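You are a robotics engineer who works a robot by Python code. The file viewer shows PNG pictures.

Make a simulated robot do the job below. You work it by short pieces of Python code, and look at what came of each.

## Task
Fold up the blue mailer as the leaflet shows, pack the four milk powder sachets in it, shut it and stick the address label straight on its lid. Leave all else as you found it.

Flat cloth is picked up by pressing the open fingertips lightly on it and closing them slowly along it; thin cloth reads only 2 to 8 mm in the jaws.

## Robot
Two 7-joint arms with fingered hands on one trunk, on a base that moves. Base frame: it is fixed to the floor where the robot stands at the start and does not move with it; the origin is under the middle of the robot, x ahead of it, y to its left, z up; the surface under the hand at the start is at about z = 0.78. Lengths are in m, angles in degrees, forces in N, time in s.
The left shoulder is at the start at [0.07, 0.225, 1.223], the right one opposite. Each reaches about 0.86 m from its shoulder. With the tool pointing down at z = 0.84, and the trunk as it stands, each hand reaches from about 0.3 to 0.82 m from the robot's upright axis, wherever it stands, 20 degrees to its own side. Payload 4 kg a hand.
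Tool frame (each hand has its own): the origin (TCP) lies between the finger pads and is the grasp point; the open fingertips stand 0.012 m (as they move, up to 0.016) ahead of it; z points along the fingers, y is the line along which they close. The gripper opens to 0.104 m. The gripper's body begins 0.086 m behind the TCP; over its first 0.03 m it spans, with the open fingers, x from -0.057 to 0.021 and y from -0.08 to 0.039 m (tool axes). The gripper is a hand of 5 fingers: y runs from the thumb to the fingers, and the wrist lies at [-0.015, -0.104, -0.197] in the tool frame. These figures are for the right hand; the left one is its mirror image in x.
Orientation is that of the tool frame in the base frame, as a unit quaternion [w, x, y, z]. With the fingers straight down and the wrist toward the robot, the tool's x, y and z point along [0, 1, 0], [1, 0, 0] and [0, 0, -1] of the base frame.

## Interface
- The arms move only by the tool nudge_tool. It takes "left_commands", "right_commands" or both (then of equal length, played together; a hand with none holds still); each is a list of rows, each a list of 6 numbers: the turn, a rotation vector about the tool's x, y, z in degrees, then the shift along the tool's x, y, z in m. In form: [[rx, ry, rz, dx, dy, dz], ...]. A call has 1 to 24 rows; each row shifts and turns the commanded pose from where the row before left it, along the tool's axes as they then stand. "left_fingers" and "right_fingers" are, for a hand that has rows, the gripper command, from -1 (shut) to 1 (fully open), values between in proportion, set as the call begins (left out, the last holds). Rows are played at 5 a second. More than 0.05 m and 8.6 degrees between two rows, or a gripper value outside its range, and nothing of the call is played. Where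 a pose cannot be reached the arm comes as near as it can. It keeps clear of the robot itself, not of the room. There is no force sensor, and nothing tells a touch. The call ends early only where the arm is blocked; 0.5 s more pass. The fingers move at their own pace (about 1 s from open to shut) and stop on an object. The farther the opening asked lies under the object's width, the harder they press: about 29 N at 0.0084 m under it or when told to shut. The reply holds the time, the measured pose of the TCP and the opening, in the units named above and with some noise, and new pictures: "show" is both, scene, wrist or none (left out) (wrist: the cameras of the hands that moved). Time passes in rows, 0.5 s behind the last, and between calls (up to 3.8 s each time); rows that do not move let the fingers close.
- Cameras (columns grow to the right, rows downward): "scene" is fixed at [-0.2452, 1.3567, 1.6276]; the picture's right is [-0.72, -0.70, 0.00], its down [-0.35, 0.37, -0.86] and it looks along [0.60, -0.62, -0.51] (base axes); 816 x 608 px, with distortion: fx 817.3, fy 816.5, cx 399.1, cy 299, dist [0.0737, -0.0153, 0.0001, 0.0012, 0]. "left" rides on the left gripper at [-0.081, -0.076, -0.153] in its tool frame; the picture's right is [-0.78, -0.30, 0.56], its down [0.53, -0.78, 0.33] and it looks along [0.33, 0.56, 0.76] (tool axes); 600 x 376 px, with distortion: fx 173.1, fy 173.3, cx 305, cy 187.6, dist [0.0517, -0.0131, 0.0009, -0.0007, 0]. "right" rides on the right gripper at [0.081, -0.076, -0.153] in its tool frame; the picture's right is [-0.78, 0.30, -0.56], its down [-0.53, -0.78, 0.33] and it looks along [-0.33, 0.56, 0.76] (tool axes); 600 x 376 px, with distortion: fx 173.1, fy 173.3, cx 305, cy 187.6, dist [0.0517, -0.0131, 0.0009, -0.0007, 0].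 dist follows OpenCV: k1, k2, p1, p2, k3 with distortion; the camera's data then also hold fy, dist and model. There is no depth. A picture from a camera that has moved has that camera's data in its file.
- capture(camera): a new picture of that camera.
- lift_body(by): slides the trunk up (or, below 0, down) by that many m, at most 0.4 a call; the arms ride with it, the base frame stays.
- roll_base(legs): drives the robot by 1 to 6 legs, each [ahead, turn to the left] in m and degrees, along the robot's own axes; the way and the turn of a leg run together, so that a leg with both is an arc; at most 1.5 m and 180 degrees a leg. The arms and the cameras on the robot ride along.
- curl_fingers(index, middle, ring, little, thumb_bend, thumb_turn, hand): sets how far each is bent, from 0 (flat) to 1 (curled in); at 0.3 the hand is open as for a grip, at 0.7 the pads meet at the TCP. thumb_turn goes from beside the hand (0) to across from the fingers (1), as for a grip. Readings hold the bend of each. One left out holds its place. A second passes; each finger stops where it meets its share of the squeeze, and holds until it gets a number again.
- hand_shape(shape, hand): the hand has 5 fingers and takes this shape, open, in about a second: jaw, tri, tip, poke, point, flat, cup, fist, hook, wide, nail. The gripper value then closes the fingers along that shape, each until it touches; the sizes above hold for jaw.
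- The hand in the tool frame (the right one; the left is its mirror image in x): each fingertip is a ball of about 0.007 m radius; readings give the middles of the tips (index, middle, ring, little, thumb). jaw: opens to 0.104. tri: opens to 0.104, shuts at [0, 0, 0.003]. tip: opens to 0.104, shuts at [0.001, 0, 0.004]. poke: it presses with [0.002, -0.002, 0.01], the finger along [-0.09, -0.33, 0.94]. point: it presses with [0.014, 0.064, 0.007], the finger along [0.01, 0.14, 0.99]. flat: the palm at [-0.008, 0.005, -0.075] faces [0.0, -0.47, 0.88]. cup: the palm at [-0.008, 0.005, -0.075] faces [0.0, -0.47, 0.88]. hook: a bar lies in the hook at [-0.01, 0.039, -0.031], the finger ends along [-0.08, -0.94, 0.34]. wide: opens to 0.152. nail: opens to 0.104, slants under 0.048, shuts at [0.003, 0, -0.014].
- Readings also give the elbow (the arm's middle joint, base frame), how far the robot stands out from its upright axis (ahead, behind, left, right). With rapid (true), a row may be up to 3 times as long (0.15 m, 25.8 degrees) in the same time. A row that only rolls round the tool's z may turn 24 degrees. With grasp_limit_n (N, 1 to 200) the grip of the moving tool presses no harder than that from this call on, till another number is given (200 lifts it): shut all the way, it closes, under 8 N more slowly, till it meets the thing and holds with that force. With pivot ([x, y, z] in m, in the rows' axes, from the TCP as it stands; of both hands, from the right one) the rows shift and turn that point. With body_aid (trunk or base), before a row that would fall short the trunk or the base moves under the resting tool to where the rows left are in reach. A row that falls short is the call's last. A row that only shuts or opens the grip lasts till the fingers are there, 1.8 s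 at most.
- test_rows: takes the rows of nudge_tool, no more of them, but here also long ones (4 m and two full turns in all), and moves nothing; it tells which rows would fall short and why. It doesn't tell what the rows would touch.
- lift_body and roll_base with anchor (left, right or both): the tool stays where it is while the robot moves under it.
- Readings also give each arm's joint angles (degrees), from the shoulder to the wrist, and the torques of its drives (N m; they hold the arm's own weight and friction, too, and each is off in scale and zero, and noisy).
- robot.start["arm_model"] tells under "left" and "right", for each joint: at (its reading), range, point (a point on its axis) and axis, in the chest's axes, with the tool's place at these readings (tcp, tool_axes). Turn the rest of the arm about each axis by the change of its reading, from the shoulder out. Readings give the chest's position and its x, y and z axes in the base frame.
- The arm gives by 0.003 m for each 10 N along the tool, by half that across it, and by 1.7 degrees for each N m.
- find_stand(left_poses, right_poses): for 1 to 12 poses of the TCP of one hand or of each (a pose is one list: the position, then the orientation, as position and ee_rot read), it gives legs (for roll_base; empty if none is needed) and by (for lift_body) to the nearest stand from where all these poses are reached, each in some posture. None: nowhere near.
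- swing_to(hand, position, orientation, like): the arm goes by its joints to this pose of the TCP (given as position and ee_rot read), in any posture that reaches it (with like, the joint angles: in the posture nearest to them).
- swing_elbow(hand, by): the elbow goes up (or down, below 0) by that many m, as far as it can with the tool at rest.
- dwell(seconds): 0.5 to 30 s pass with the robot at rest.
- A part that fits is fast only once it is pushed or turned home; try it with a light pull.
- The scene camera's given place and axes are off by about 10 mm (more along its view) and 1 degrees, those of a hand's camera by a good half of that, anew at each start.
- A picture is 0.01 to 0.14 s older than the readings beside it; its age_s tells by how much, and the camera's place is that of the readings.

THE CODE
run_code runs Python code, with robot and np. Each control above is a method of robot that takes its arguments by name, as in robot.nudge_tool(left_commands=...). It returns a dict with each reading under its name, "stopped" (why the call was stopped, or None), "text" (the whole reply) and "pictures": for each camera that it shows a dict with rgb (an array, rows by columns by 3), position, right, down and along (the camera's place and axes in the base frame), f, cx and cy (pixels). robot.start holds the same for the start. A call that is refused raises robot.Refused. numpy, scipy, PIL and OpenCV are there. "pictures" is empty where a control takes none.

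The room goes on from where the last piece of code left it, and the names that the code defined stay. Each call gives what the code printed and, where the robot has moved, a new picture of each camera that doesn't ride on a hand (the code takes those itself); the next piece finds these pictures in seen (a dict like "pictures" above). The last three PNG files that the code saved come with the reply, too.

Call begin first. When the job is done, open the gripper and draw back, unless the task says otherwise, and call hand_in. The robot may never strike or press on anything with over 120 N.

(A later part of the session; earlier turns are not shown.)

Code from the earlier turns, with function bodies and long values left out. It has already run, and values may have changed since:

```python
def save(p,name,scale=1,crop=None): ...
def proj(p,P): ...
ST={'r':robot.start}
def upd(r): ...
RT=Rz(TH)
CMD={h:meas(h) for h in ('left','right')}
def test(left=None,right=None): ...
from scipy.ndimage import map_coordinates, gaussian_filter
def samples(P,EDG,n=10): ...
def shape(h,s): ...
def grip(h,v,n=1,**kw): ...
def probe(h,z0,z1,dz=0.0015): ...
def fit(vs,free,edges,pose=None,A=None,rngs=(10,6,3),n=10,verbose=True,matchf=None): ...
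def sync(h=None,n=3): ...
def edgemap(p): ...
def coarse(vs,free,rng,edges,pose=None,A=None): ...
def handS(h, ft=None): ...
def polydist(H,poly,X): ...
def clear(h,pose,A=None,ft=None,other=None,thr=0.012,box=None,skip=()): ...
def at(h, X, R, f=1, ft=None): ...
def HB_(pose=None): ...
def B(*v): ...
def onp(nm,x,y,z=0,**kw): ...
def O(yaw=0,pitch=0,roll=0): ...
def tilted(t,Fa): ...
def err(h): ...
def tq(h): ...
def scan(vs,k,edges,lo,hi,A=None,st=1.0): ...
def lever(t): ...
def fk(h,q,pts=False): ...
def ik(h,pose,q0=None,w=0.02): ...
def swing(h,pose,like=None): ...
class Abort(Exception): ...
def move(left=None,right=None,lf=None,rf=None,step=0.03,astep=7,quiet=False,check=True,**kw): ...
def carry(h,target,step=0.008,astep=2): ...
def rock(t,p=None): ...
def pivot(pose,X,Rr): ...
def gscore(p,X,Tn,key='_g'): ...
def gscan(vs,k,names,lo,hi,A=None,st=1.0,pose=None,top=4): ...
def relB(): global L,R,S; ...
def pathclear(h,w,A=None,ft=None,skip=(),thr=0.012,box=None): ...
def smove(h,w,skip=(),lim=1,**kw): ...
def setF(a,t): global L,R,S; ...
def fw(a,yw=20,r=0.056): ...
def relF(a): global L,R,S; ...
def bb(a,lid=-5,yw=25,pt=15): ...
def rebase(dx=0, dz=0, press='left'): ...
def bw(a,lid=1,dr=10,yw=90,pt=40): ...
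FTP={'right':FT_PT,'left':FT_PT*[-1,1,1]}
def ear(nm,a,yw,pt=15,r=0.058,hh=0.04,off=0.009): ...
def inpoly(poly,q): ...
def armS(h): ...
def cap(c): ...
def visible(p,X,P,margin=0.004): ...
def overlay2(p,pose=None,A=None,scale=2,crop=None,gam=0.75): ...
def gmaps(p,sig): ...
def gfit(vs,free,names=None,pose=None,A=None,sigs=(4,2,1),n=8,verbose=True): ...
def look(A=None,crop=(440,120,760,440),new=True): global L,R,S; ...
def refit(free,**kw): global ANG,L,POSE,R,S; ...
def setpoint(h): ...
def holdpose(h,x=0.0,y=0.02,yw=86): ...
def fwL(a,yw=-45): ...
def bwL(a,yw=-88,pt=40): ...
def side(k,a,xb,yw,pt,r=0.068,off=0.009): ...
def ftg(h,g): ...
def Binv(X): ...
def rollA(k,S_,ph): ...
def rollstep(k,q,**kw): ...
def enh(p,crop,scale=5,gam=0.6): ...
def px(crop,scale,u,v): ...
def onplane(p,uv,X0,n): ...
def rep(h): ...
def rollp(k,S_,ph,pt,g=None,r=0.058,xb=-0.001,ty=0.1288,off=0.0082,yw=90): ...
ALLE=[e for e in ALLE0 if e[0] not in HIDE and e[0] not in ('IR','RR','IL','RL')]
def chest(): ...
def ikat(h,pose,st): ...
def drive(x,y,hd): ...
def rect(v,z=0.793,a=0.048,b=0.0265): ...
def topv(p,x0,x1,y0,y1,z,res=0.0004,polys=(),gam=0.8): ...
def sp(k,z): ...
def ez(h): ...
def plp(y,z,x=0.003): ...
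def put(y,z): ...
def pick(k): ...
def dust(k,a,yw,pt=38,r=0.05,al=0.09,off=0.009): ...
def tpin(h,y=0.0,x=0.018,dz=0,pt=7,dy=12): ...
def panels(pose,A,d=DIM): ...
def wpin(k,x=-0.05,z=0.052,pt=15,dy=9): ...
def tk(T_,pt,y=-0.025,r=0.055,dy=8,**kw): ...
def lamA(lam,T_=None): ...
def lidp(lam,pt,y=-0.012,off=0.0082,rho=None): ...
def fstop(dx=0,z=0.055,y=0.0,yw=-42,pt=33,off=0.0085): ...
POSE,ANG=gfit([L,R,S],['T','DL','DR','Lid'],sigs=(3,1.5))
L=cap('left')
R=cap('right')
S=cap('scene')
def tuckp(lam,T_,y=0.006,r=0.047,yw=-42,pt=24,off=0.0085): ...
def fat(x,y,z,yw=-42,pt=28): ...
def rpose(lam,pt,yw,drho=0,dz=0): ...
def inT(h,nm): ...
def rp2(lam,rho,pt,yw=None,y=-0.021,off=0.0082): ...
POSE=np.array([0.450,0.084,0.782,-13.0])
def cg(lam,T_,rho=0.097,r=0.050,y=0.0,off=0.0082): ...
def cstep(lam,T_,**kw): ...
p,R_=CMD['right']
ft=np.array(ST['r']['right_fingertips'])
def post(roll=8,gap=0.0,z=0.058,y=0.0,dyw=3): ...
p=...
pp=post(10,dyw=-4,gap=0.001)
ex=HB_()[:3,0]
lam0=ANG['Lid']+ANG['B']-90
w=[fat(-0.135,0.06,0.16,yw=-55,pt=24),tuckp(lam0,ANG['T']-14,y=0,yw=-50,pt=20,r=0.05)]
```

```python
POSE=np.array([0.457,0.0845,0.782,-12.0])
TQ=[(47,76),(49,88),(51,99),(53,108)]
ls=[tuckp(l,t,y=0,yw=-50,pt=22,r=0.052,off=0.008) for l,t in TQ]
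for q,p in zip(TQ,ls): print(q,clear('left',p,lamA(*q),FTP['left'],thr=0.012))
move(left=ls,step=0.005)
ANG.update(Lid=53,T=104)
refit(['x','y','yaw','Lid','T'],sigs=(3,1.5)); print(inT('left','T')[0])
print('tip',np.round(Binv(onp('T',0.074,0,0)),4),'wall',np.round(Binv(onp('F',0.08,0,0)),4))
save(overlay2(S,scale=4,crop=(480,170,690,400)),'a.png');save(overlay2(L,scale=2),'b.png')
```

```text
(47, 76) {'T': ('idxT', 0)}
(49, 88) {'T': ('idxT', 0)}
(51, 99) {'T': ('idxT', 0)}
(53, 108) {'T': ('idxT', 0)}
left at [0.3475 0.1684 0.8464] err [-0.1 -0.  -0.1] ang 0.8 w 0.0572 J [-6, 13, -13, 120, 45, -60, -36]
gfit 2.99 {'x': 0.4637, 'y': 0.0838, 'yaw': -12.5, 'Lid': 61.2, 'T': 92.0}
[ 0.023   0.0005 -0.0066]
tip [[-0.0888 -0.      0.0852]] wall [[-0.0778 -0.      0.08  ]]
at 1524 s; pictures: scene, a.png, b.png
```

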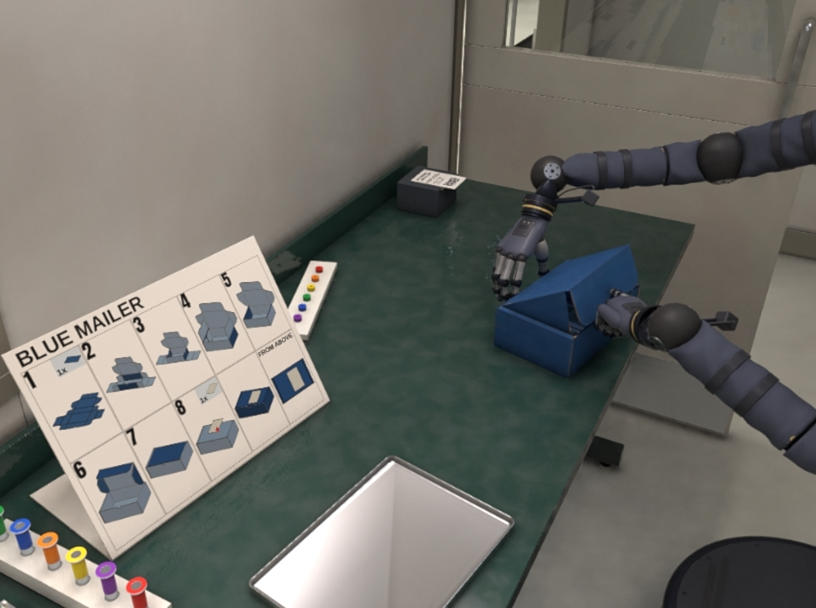

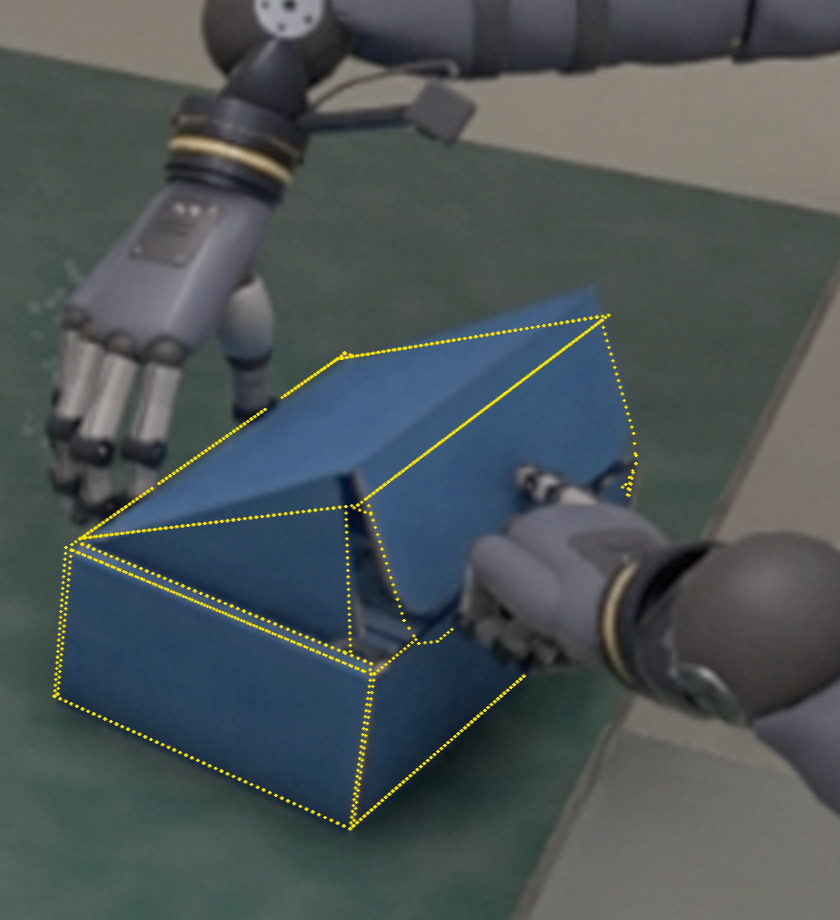

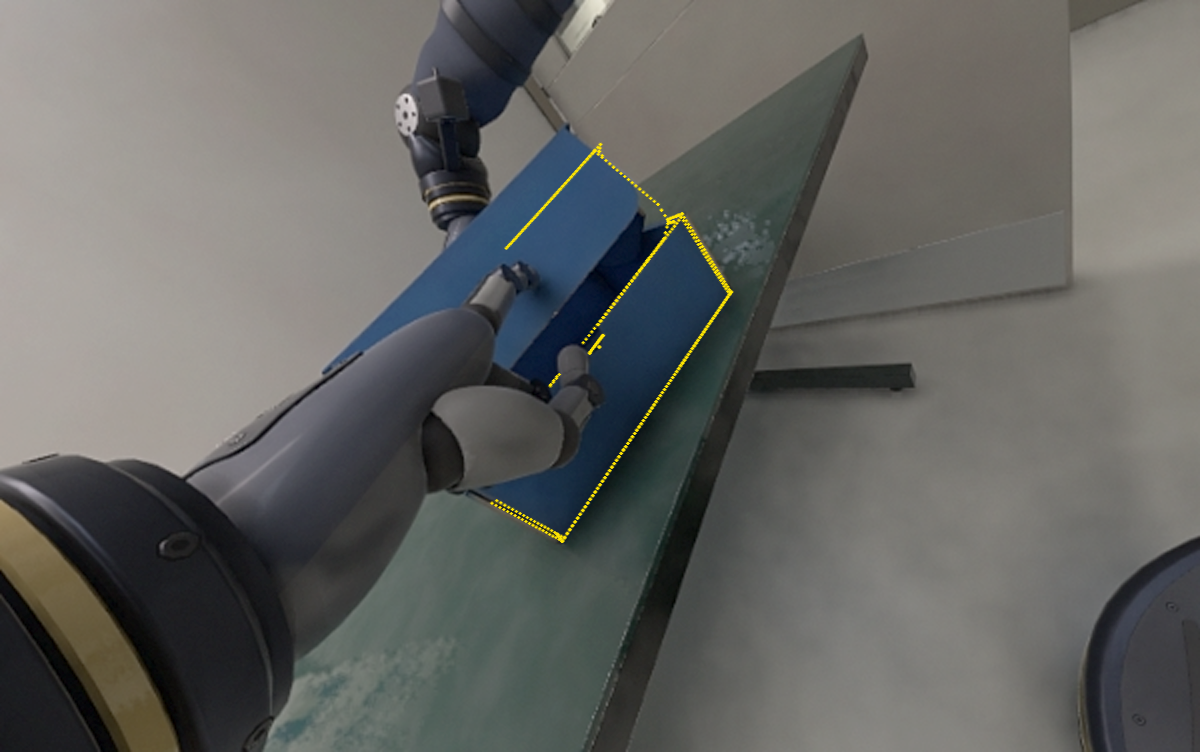

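```python
def score(vs,pose,A,E,sig=1.5,n=10):
    P=panels(pose,A); X,Tn=samples(P,E,n); s=0
    for p in vs:
        v=visible(p,X,P)
        if not v.any(): continue
        uv=proj(p,X[v]); t=proj(p,X[v]+0.001*Tn[v])-uv; t/=np.linalg.norm(t,axis=1,keepdims=True)+1e-12
        a,b,c=[map_coordinates(g,[uv[:,1],uv[:,0]],order=1,cval=0) for g in gmaps(p,sig)]
        s+=(a*t[:,1]**2-2*b*t[:,0]*t[:,1]+c*t[:,0]**2).sum()
    return s
ET=[('T',0),('T',3),('T',6),('T',7),('Lid',0),('Lid',2)]
def lidscan(lr,tr,top=4):
    res=sorted([(score([L,S],POSE,dict(ANG,Lid=l,T=t),ET),l,t) for l in lr for t in tr],reverse=True)[:top]
    print([(round(s),float(l),float(t)) for s,l,t in res]); ANG.update(Lid=float(res[0][1]),T=float(res[0][2]))
lidscan(np.arange(48,58,1),np.arange(88,112,2))
print(inT('left','T')[0],ST['r']['left_fingertips'][0],ST['r']['left_bend'])
print('tip',np.round(Binv(onp('T',0.074,0,0)),4),'wall',np.round(Binv(onp('F',0.08,0,0)),4))
save(overlay2(S,scale=4,crop=(480,170,690,400)),'a.png');save(overlay2(L,scale=2),'b.png')
```

```text
[(189, 56.0, 96.0), (189, 56.0, 98.0), (188, 56.0, 94.0), (185, 52.0, 98.0)]
[ 0.0369  0.0005 -0.0069] [-0.0081, 0.1021, -0.0333] [0.0, 1.0, 1.0, 1.0, 0.98, 0.87]
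tip [[-0.0833 -0.      0.0977]] wall [[-0.0778 -0.      0.08  ]]
at 1524 s; pictures: a.png, b.png
```

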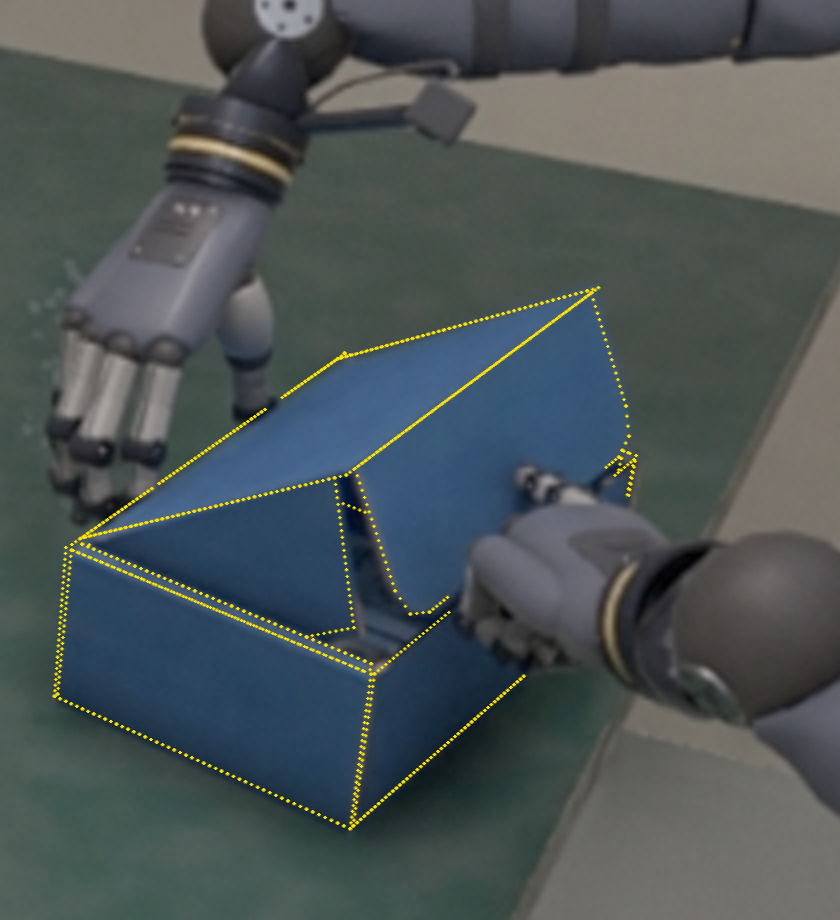

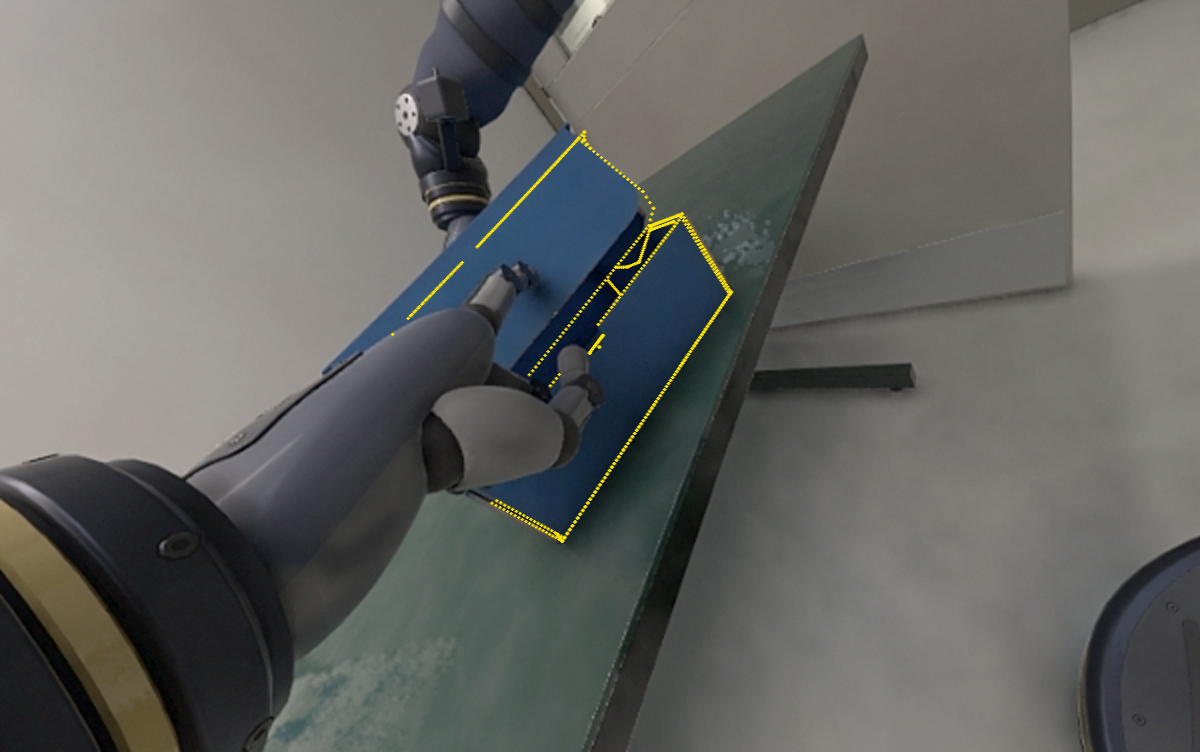

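```python
ALLE_k=list(ALLE); ALLE=ALLE_k+[('T',7),('Lid',0),('Lid',2),('F',0),('SL',3),('SL',1),('Lid',3)]
print(panels(POSE,ANG)['F'][1],len(panels(POSE,ANG)['T'][1]))
ALLE=ALLE_k+[('T',7),('Lid',0),('Lid',2),('F',8),('SL',3),('SL',1),('Lid',3)]
out=[]
for tl,z0,l0,b0 in ((0,0.782,54,88),(2,0.785,56,91),(0,0.782,56,87)):
    out.append(gfit6([L,R,S],['x','y','z','yaw','tilt','B','Lid','T'],pose=[0.461,0.084,z0,-12.3,tl,0],A=dict(ANG,Lid=l0,T=97,B=b0),sigs=(2,1.2)))
P6,A6=out[0]
save(overlay2(S,pose=P6,A=A6,scale=4,crop=(480,170,690,400)),'a.png');save(overlay2(L,pose=P6,A=A6,scale=2),'b.png');save(overlay2(R,pose=P6,A=A6,scale=2),'c.png')
```

```text
[(0, -0.118), (0.08, -0.118), (0.08, -0.011), (0.07200000000000001, -0.008), (0.069, 0), (0.07200000000000001, 0.008), (0.08, 0.011), (0.08, 0.118), (0, 0.118)] 8
gfit 2.69 {'x': 0.4618, 'y': 0.0853, 'z': 0.7815, 'yaw': -12.7, 'tilt': 0.4, 'B': 91.1, 'Lid': 54.9, 'T': 96.0}
gfit 2.69 {'x': 0.4616, 'y': 0.0856, 'z': 0.7815, 'yaw': -12.5, 'tilt': 0.6, 'B': 91.0, 'Lid': 54.9, 'T': 95.7}
gfit 2.62 {'x': 0.4598, 'y': 0.0862, 'z': 0.7818, 'yaw': -13.0, 'tilt': 1.1, 'B': 89.5, 'Lid': 57.5, 'T': 93.2}
at 1524 s; pictures: a.png, b.png, c.png
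```

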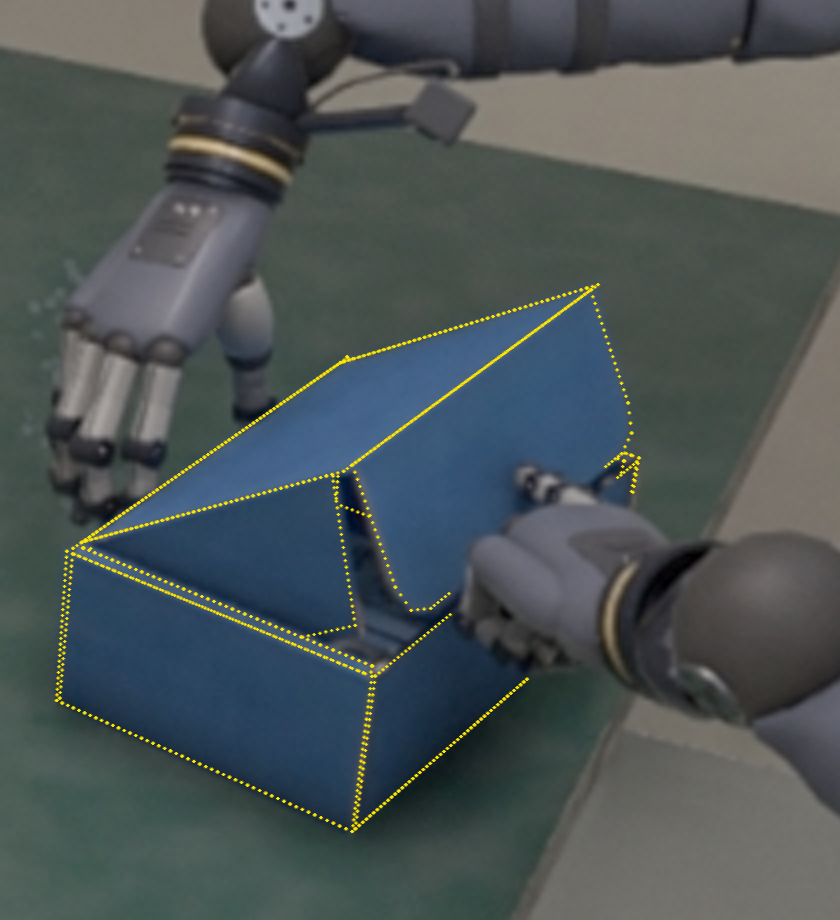

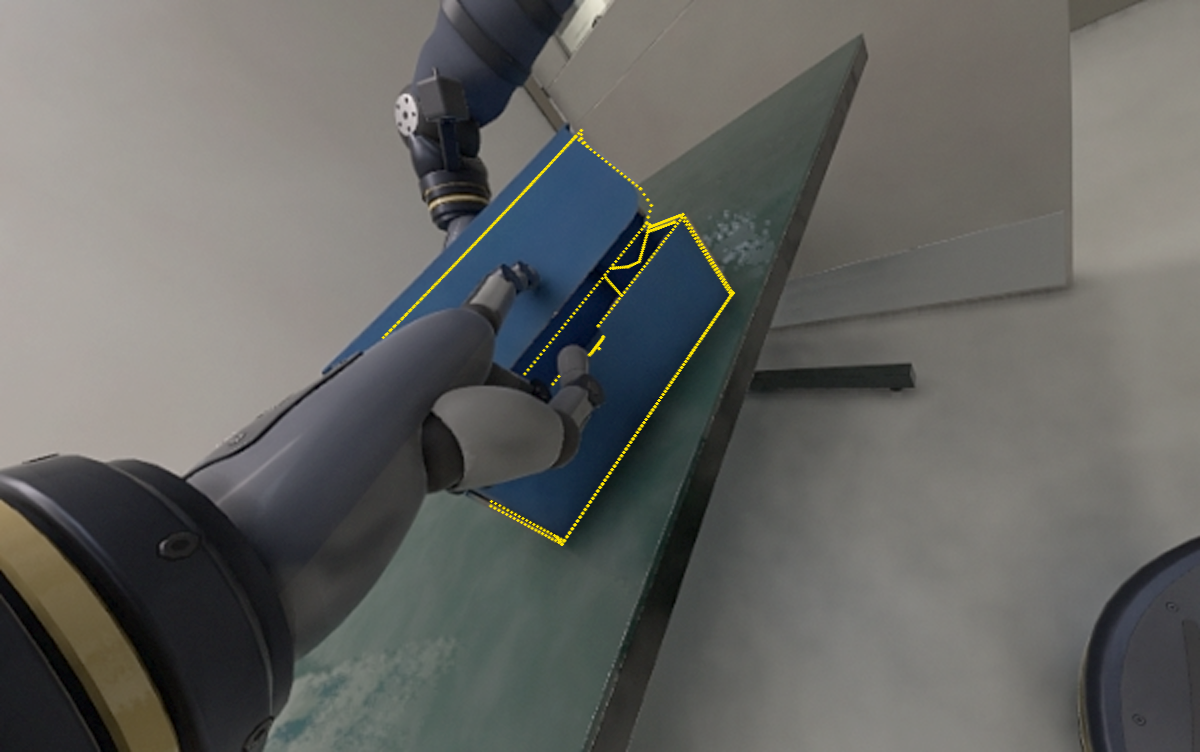

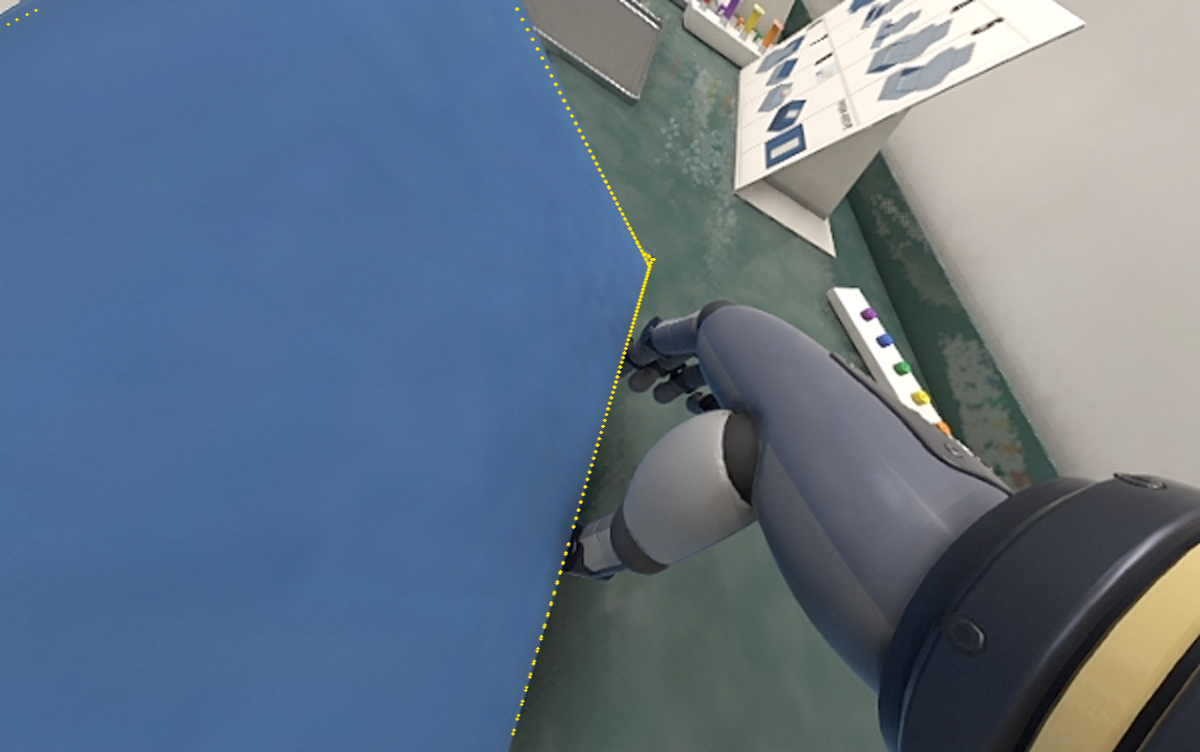

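```python
ALLE=ALLE_k+[('T',7),('Lid',0),('Lid',2),('F',8),('SL',3),('SL',1),('Lid',3)]
POSE=np.array([0.4618,0.0853,0.782,-12.6]); ANG.update(B=91)
upd(robot.dwell(seconds=0.5))
L=cap('left');S=cap('scene');R=cap('right')
lidscan(np.arange(50,68,1),np.arange(84,106,2))
POSE,ANG=gfit([L,R,S],['x','y','yaw','Lid','T'],sigs=(1.5,1.2))
print(inT('left','T')[0],ST['r']['left_fingertips'][0])
print('tip',np.round(Binv(onp('T',0.074,0,0)),4),'wall',np.round(Binv(onp('F',0.08,0,0)),4))
save(overlay2(S,scale=4,crop=(480,170,690,400)),'a.png');save(overlay2(L,scale=2),'b.png')
```

```text
[(181, 50.0, 102.0), (179, 50.0, 104.0), (179, 55.0, 102.0), (179, 55.0, 100.0)]
gfit 2.60 {'x': 0.4618, 'y': 0.0875, 'yaw': -13.5, 'Lid': 50.0, 'T': 99.5}
[ 0.0729 -0.0098 -0.0048] [-0.021, 0.0892, -0.0181]
tip [[-0.077  0.     0.112]] wall [[-0.0778 -0.      0.08  ]]
at 1526 s; pictures: scene, a.png, b.png
```

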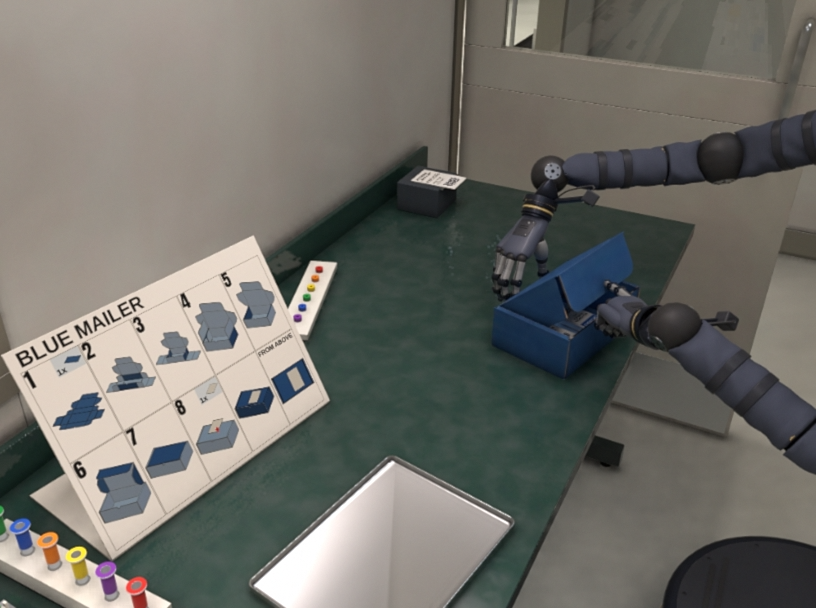

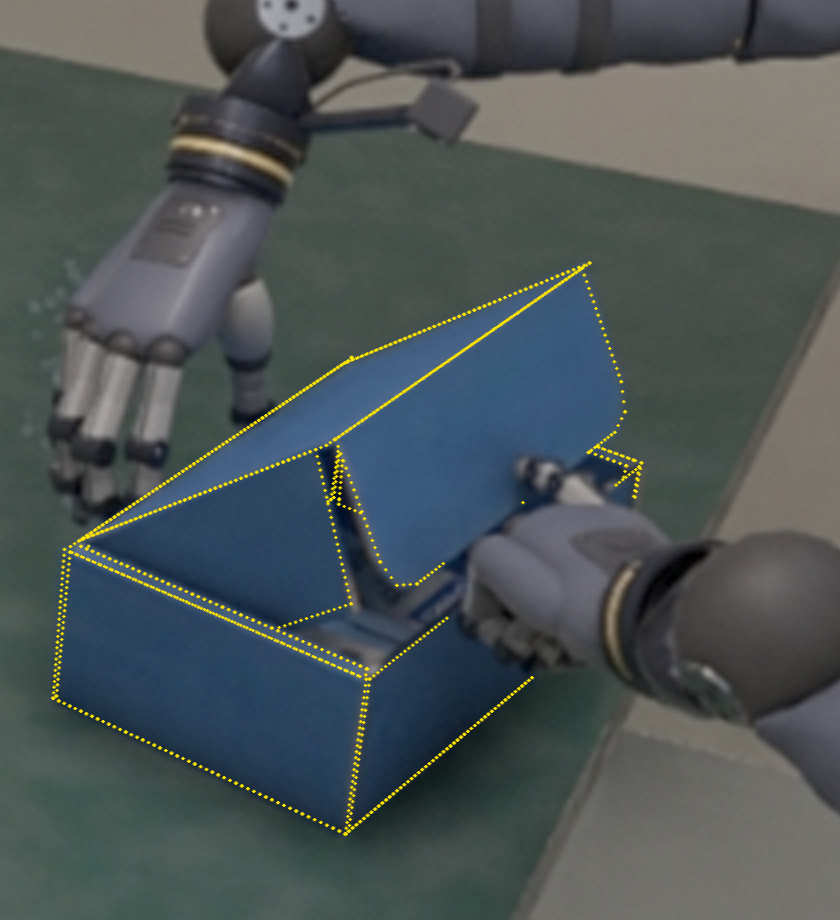

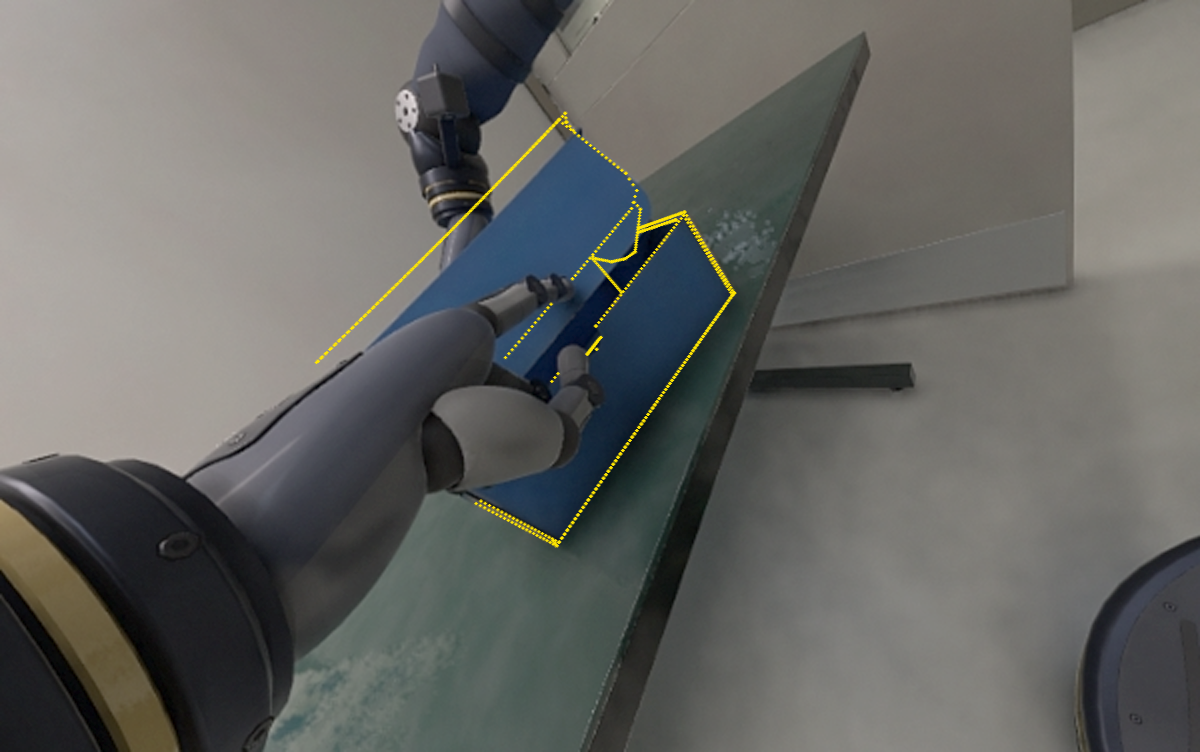

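```python
w=[tuckp(50,84,y=0,yw=-50,pt=22,r=0.052),tuckp(48,60,y=0,yw=-50,pt=20,r=0.05),fat(-0.15,0.05,0.16,yw=-50,pt=24)]
move(left=w,step=0.008)
move(left=(np.array([0.31,0.20,0.90]),O(-42,45)),step=0.02)
shape('left','poke'); upd(robot.dwell(seconds=1))
FPK=np.array(ST['r']['left_fingertips']); print(FPK,ST['r']['left_bend'])
L=cap('left');S=cap('scene');R=cap('right')
lidscan(np.arange(42,54,1),np.arange(70,92,2))
POSE,ANG=gfit([L,R,S],['x','y','yaw','Lid','T'],sigs=(2,1.2))
def pk(lam,T_,y=0.0,r=0.05,yw=-35,pt=62,off=0.008):
    X=onp('T',r,y,-off,Lid=lam+90-ANG['B'],T=T_); return at('left',X,O(yw,pt),0,FPK)
for q in ((47,70),(53,106),(66,103)):
    for yw,pt in ((-35,62),(-45,55),(-45,70)): print(q,yw,pt,clear('left',pk(*q,yw=yw,pt=pt),lamA(*q),FPK,thr=0.015),ikat('left',pk(*q,yw=yw,pt=pt),chest()))
save(overlay2(S,scale=4,crop=(480,170,740,400)),'a.png');save(overlay2(L,scale=2),'b.png')
```

```text
left at [0.285  0.2386 0.8789] err [-1.4 -0.7  0.8] ang 0.1 w 0.051 J [-20, 22, 1, 133, 59, -60, -40]
left at [0.3086 0.1986 0.9004] err [-1.4 -1.4  0.4] ang 0.3 w 0.051 J [-27, 12, -2, 129, 73, -39, -61]
[[-0.0026  0.0013  0.0033]
 [ 0.0099 -0.0036 -0.0472]
 [ 0.0246 -0.0065 -0.0544]
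 [ 0.0377 -0.0088 -0.0612]
 [-0.0063 -0.0036 -0.0409]] [0.71, 0.93, 0.95, 0.96, 1.0, 1.0]
[(281, 46.0, 80.0), (278, 46.0, 82.0), (276, 46.0, 78.0), (272, 47.0, 78.0)]
gfit 2.91 {'x': 0.4618, 'y': 0.0916, 'yaw': -13.0, 'Lid': 46.0, 'T': 78.7}
(47, 70) -35 62 {'T': ('idxT', 0)} ([-8, 21, -31, 120, 6, -2, 7], 0.0)
(47, 70) -45 55 {'T': ('idxT', 0)} ([5, 35, -40, 121, 15, -8, 15], 0.0)
(47, 70) -45 70 {'T': ('idxT', 0)} ([2, 32, -40, 111, 18, 17, 7], 0.0)
(53, 106) -35 62 {'T': ('idxT', 0)} ([-6, 20, -33, 111, 18, 5, -4], 0.0)
(53, 106) -45 55 {'Lid': ('lit1', 13), 'T': ('idxT', 0)} ([6, 33, -42, 112, 16, -1, 12], 0.0)
(53, 106) -45 70 {'T': ('idxT', 0)} ([4, 30, -43, 102, 16, 23, 9], 0.0)
(66, 103) -35 62 {'F': ('idxT', 11), 'T': ('idxT', 0)} ([-7, 22, -36, 106, 23, 12, -10], 0.0)
(66, 103) -45 55 {'F': ('idxT', 11), 'Lid': ('lit1', 7), 'T': ('idxT', 0)} ([4, 33, -43, 108, 15, 5, 11], 0.0)
(66, 103) -45 70 {'F': ('idxT', 11), 'T': ('idxT', 0)} ([3, 29, -44, 97, 15, 29, 8], 0.0)
at 1536 s; pictures: scene, a.png, b.png
```

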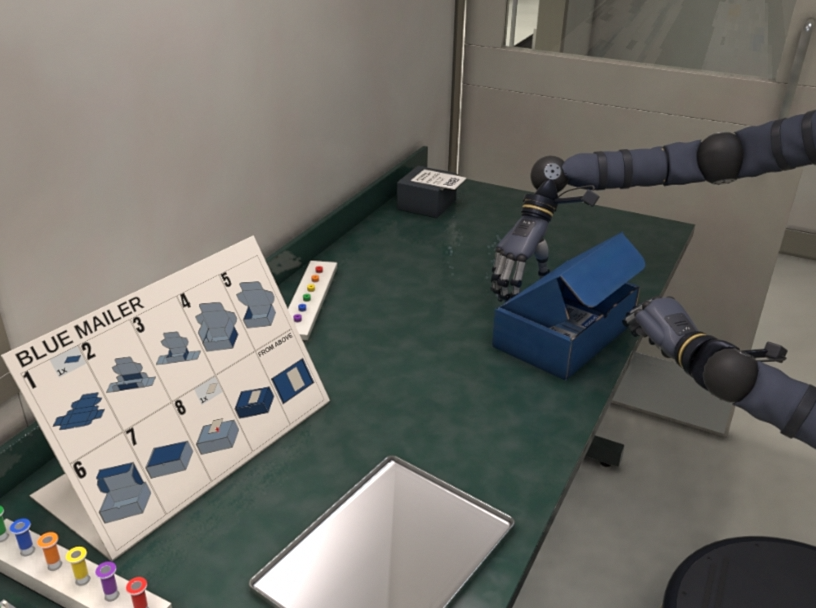

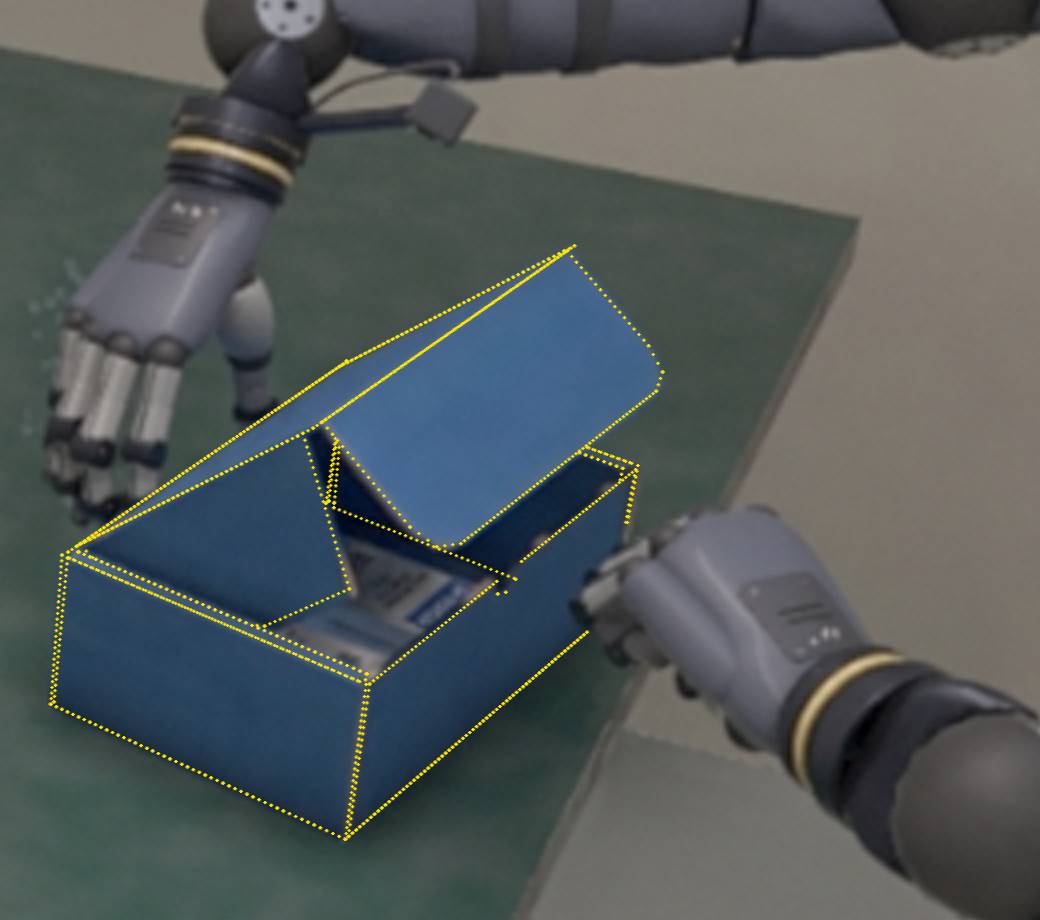

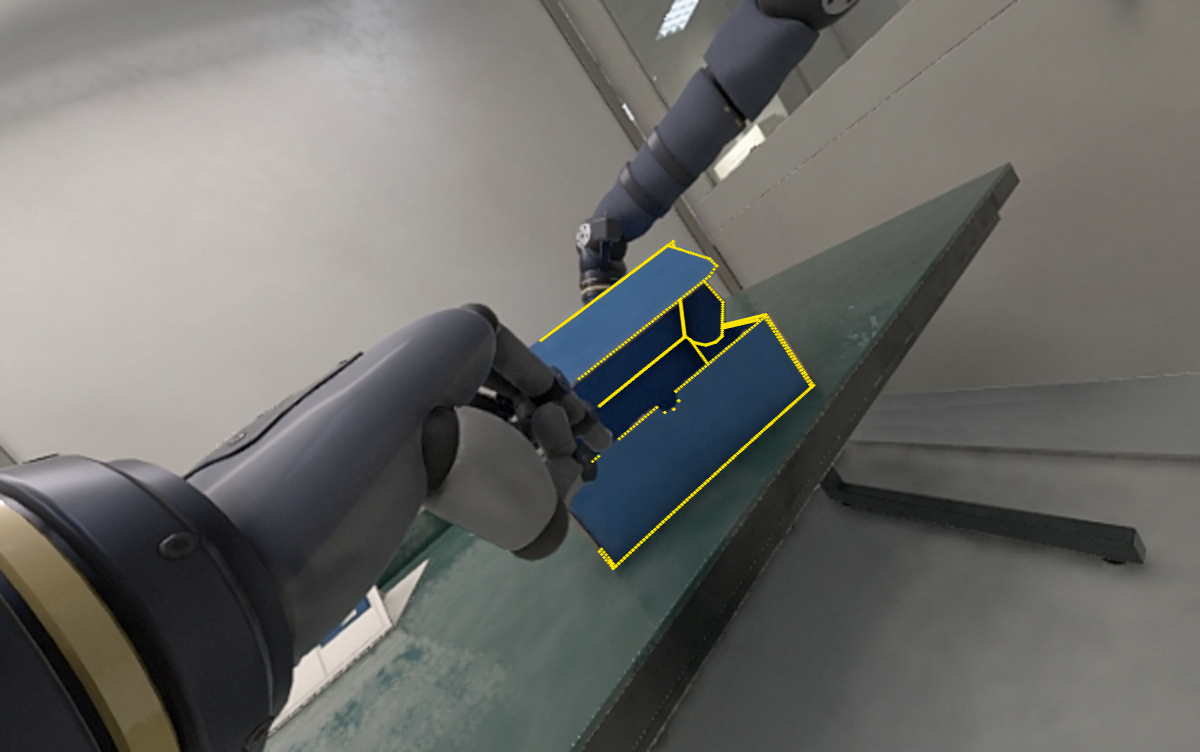

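```python
def pk(lam,T_,y=0.0,r=0.05,yw=-24,pt=72,off=0.008):
    X=onp('T',r,y,-off,Lid=lam+90-ANG['B'],T=T_); return at('left',X,O(yw,pt),0,FPK)
pre=pk(47,62,pt=62)
w=[(pre[0]+[-0.04,0.04,0.0],pre[1]),pre]
ls=[pk(47,79,pt=64),pk(49,90,pt=67),pk(52,100,pt=70),pk(54,108,pt=72)]
print(pathclear('left',w,thr=0.015)); test(left=w+ls+[pk(66,104,pt=76)])
smove('left',w,step=0.02)
move(left=ls,step=0.005)
for i in range(3):
    upd(robot.dwell(seconds=0.5)); print(ST['r']['left_fingertips'][0])
L=cap('left');S=cap('scene');R=cap('right')
lidscan(np.arange(48,62,1),np.arange(92,114,2))
POSE,ANG=gfit([L,R,S],['x','y','yaw','Lid','T'],sigs=(1.5,1.2))
print(inT('left','T')[0]); print('tip',np.round(Binv(onp('T',0.074,0,0)),4),'wall',np.round(Binv(onp('F',0.08,0,0)),4))
save(overlay2(S,scale=4,crop=(480,170,700,400)),'a.png');save(overlay2(L,scale=2),'b.png')
```

```text
{'T': ('idxT', 14, 1.0)}
every row is in reach
left fingertips at the last pose, as now bent (base frame): [[0.342, 0.211, 0.877], [0.294, 0.229, 0.884], [0.288, 0.246, 0.883], [0.282, 0.259, 0.883], [0.298, 0.213, 0.884]]
left at [0.3762 0.1151 0.9569] err [-2.1  0.9 -1.1] ang 0.2 w 0.0 J [-21, -2, -20, 122, 59, -10, -66]
left at [0.392  0.1123 0.9082] err [-1.1  1.5  1.3] ang 0.4 w 0.0 J [-3, 22, -46, 104, 55, 32, -45]
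[-0.0034, -0.0041, 0.0011]
[-0.003, -0.0059, 0.0004]
[-0.003, -0.0059, 0.0004]
[(248, 57.0, 102.0), (245, 57.0, 104.0), (244, 57.0, 100.0), (243, 56.0, 102.0)]
gfit 3.07 {'x': 0.4633, 'y': 0.0912, 'yaw': -13.3, 'Lid': 57.0, 'T': 100.1}
[ 0.0477  0.0011 -0.0074]
tip [[-0.0787  0.      0.0928]] wall [[-0.0778  0.      0.08  ]]
at 1543 s; pictures: scene, a.png, b.png
```

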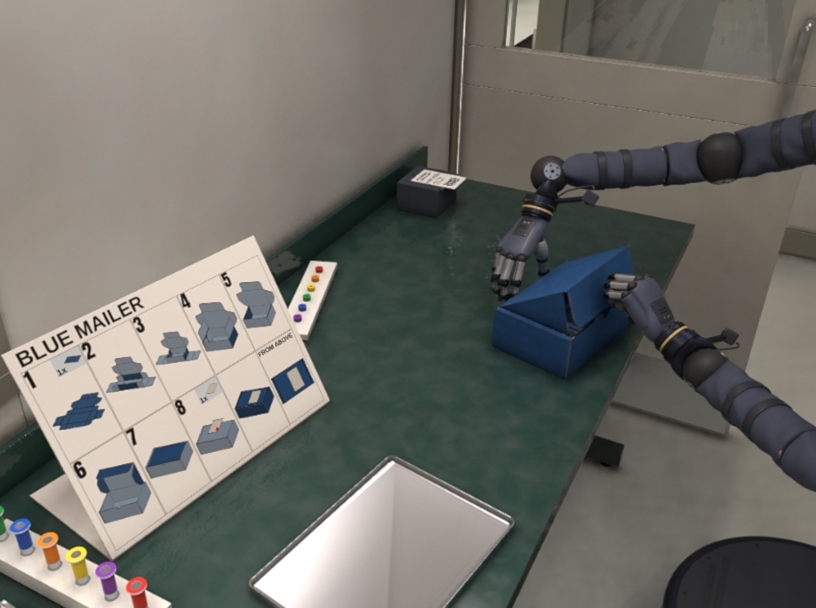

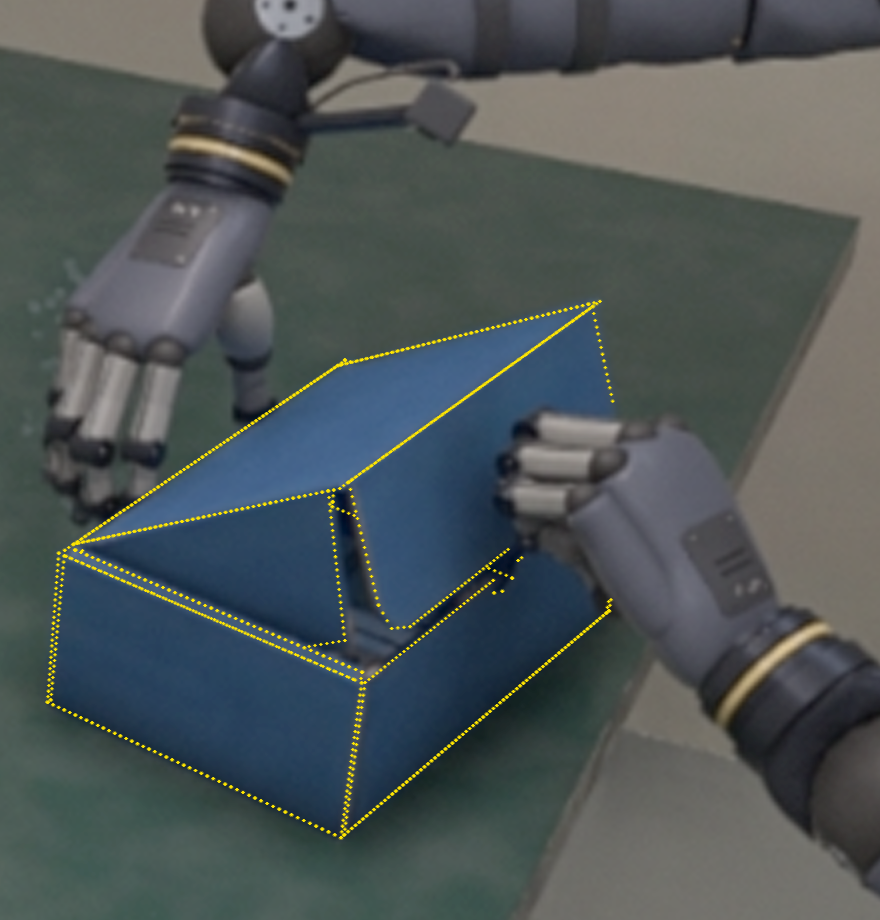

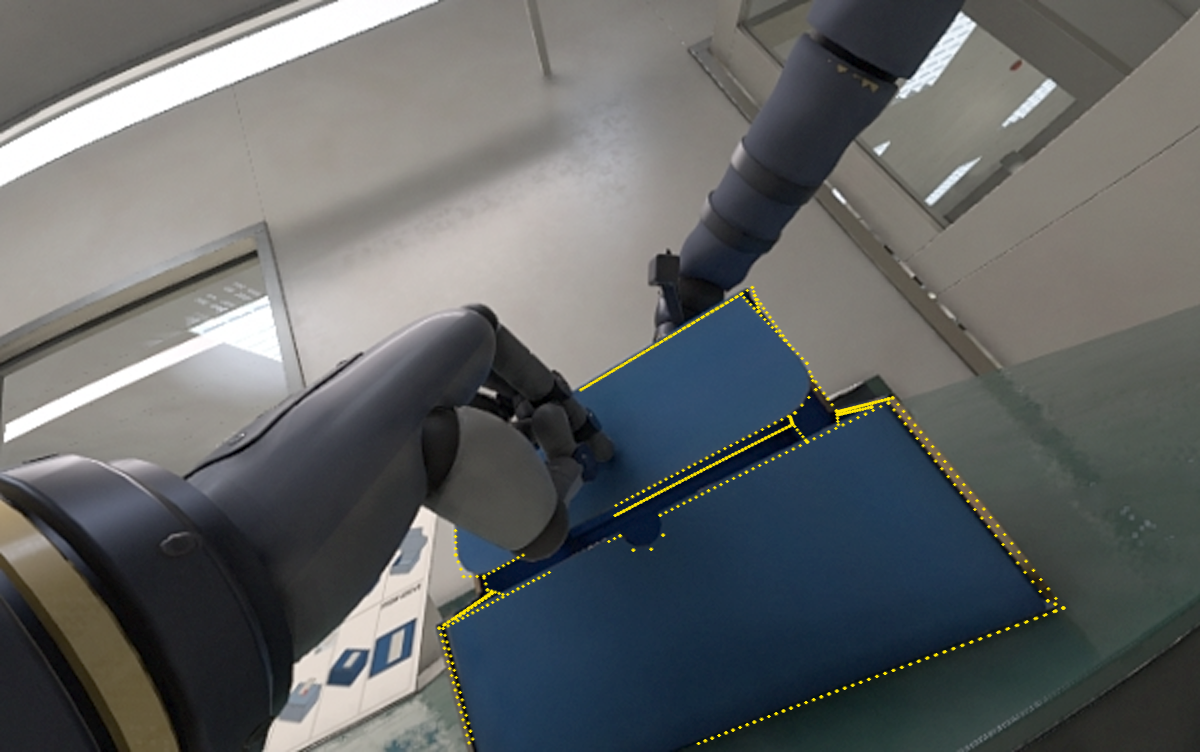

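```python
lam0=ANG['Lid']+ANG['B']-90; X0=onp('T',0.0477,0,-0.008); p0,R0=CMD['left']
def rel(lam,T_): return (p0+onp('T',0.0477,0,-0.008,Lid=lam+90-ANG['B'],T=T_)-X0,R0)
move(left=[rel(lam0-1,108)],step=0.003,quiet=True)
L=cap('left');S=cap('scene'); lidscan(np.arange(52,62,1),np.arange(98,114,1.5))
tp=Binv(onp('T',0.074,0,0))[0]; print(tp)
if tp[0]>-0.0745:
    move(left=[rel(62,108),rel(68,106)],step=0.004)
    upd(robot.dwell(seconds=0.5))
    L=cap('left');S=cap('scene'); lidscan(np.arange(60,72,1),np.arange(96,112,1.5))
    print(inT('left','T')[0]); print('tip',np.round(Binv(onp('T',0.074,0,0)),4))
save(overlay2(S,scale=4,crop=(480,170,700,400)),'a.png');save(enh(L,(200,120,560,376),3,0.6),'b.png')
```

```text
[(238, 56.0, 107.0), (237, 56.0, 108.5), (235, 56.0, 105.5), (235, 55.0, 108.5)]
[-0.0701  0.      0.0926]
left at [0.3933 0.11   0.8774] err [-0.1 -0.8 -0.8] ang 0.3 w 0.0 J [-1, 22, -49, 97, 52, 36, -40]
[(96, 68.0, 111.0), (93, 60.0, 111.0), (93, 60.0, 109.5), (91, 60.0, 108.0)]
[ 0.0409 -0.0008 -0.0059]
tip [[-0.064   0.      0.0617]]
at 1547 s; pictures: scene, a.png, b.png
```

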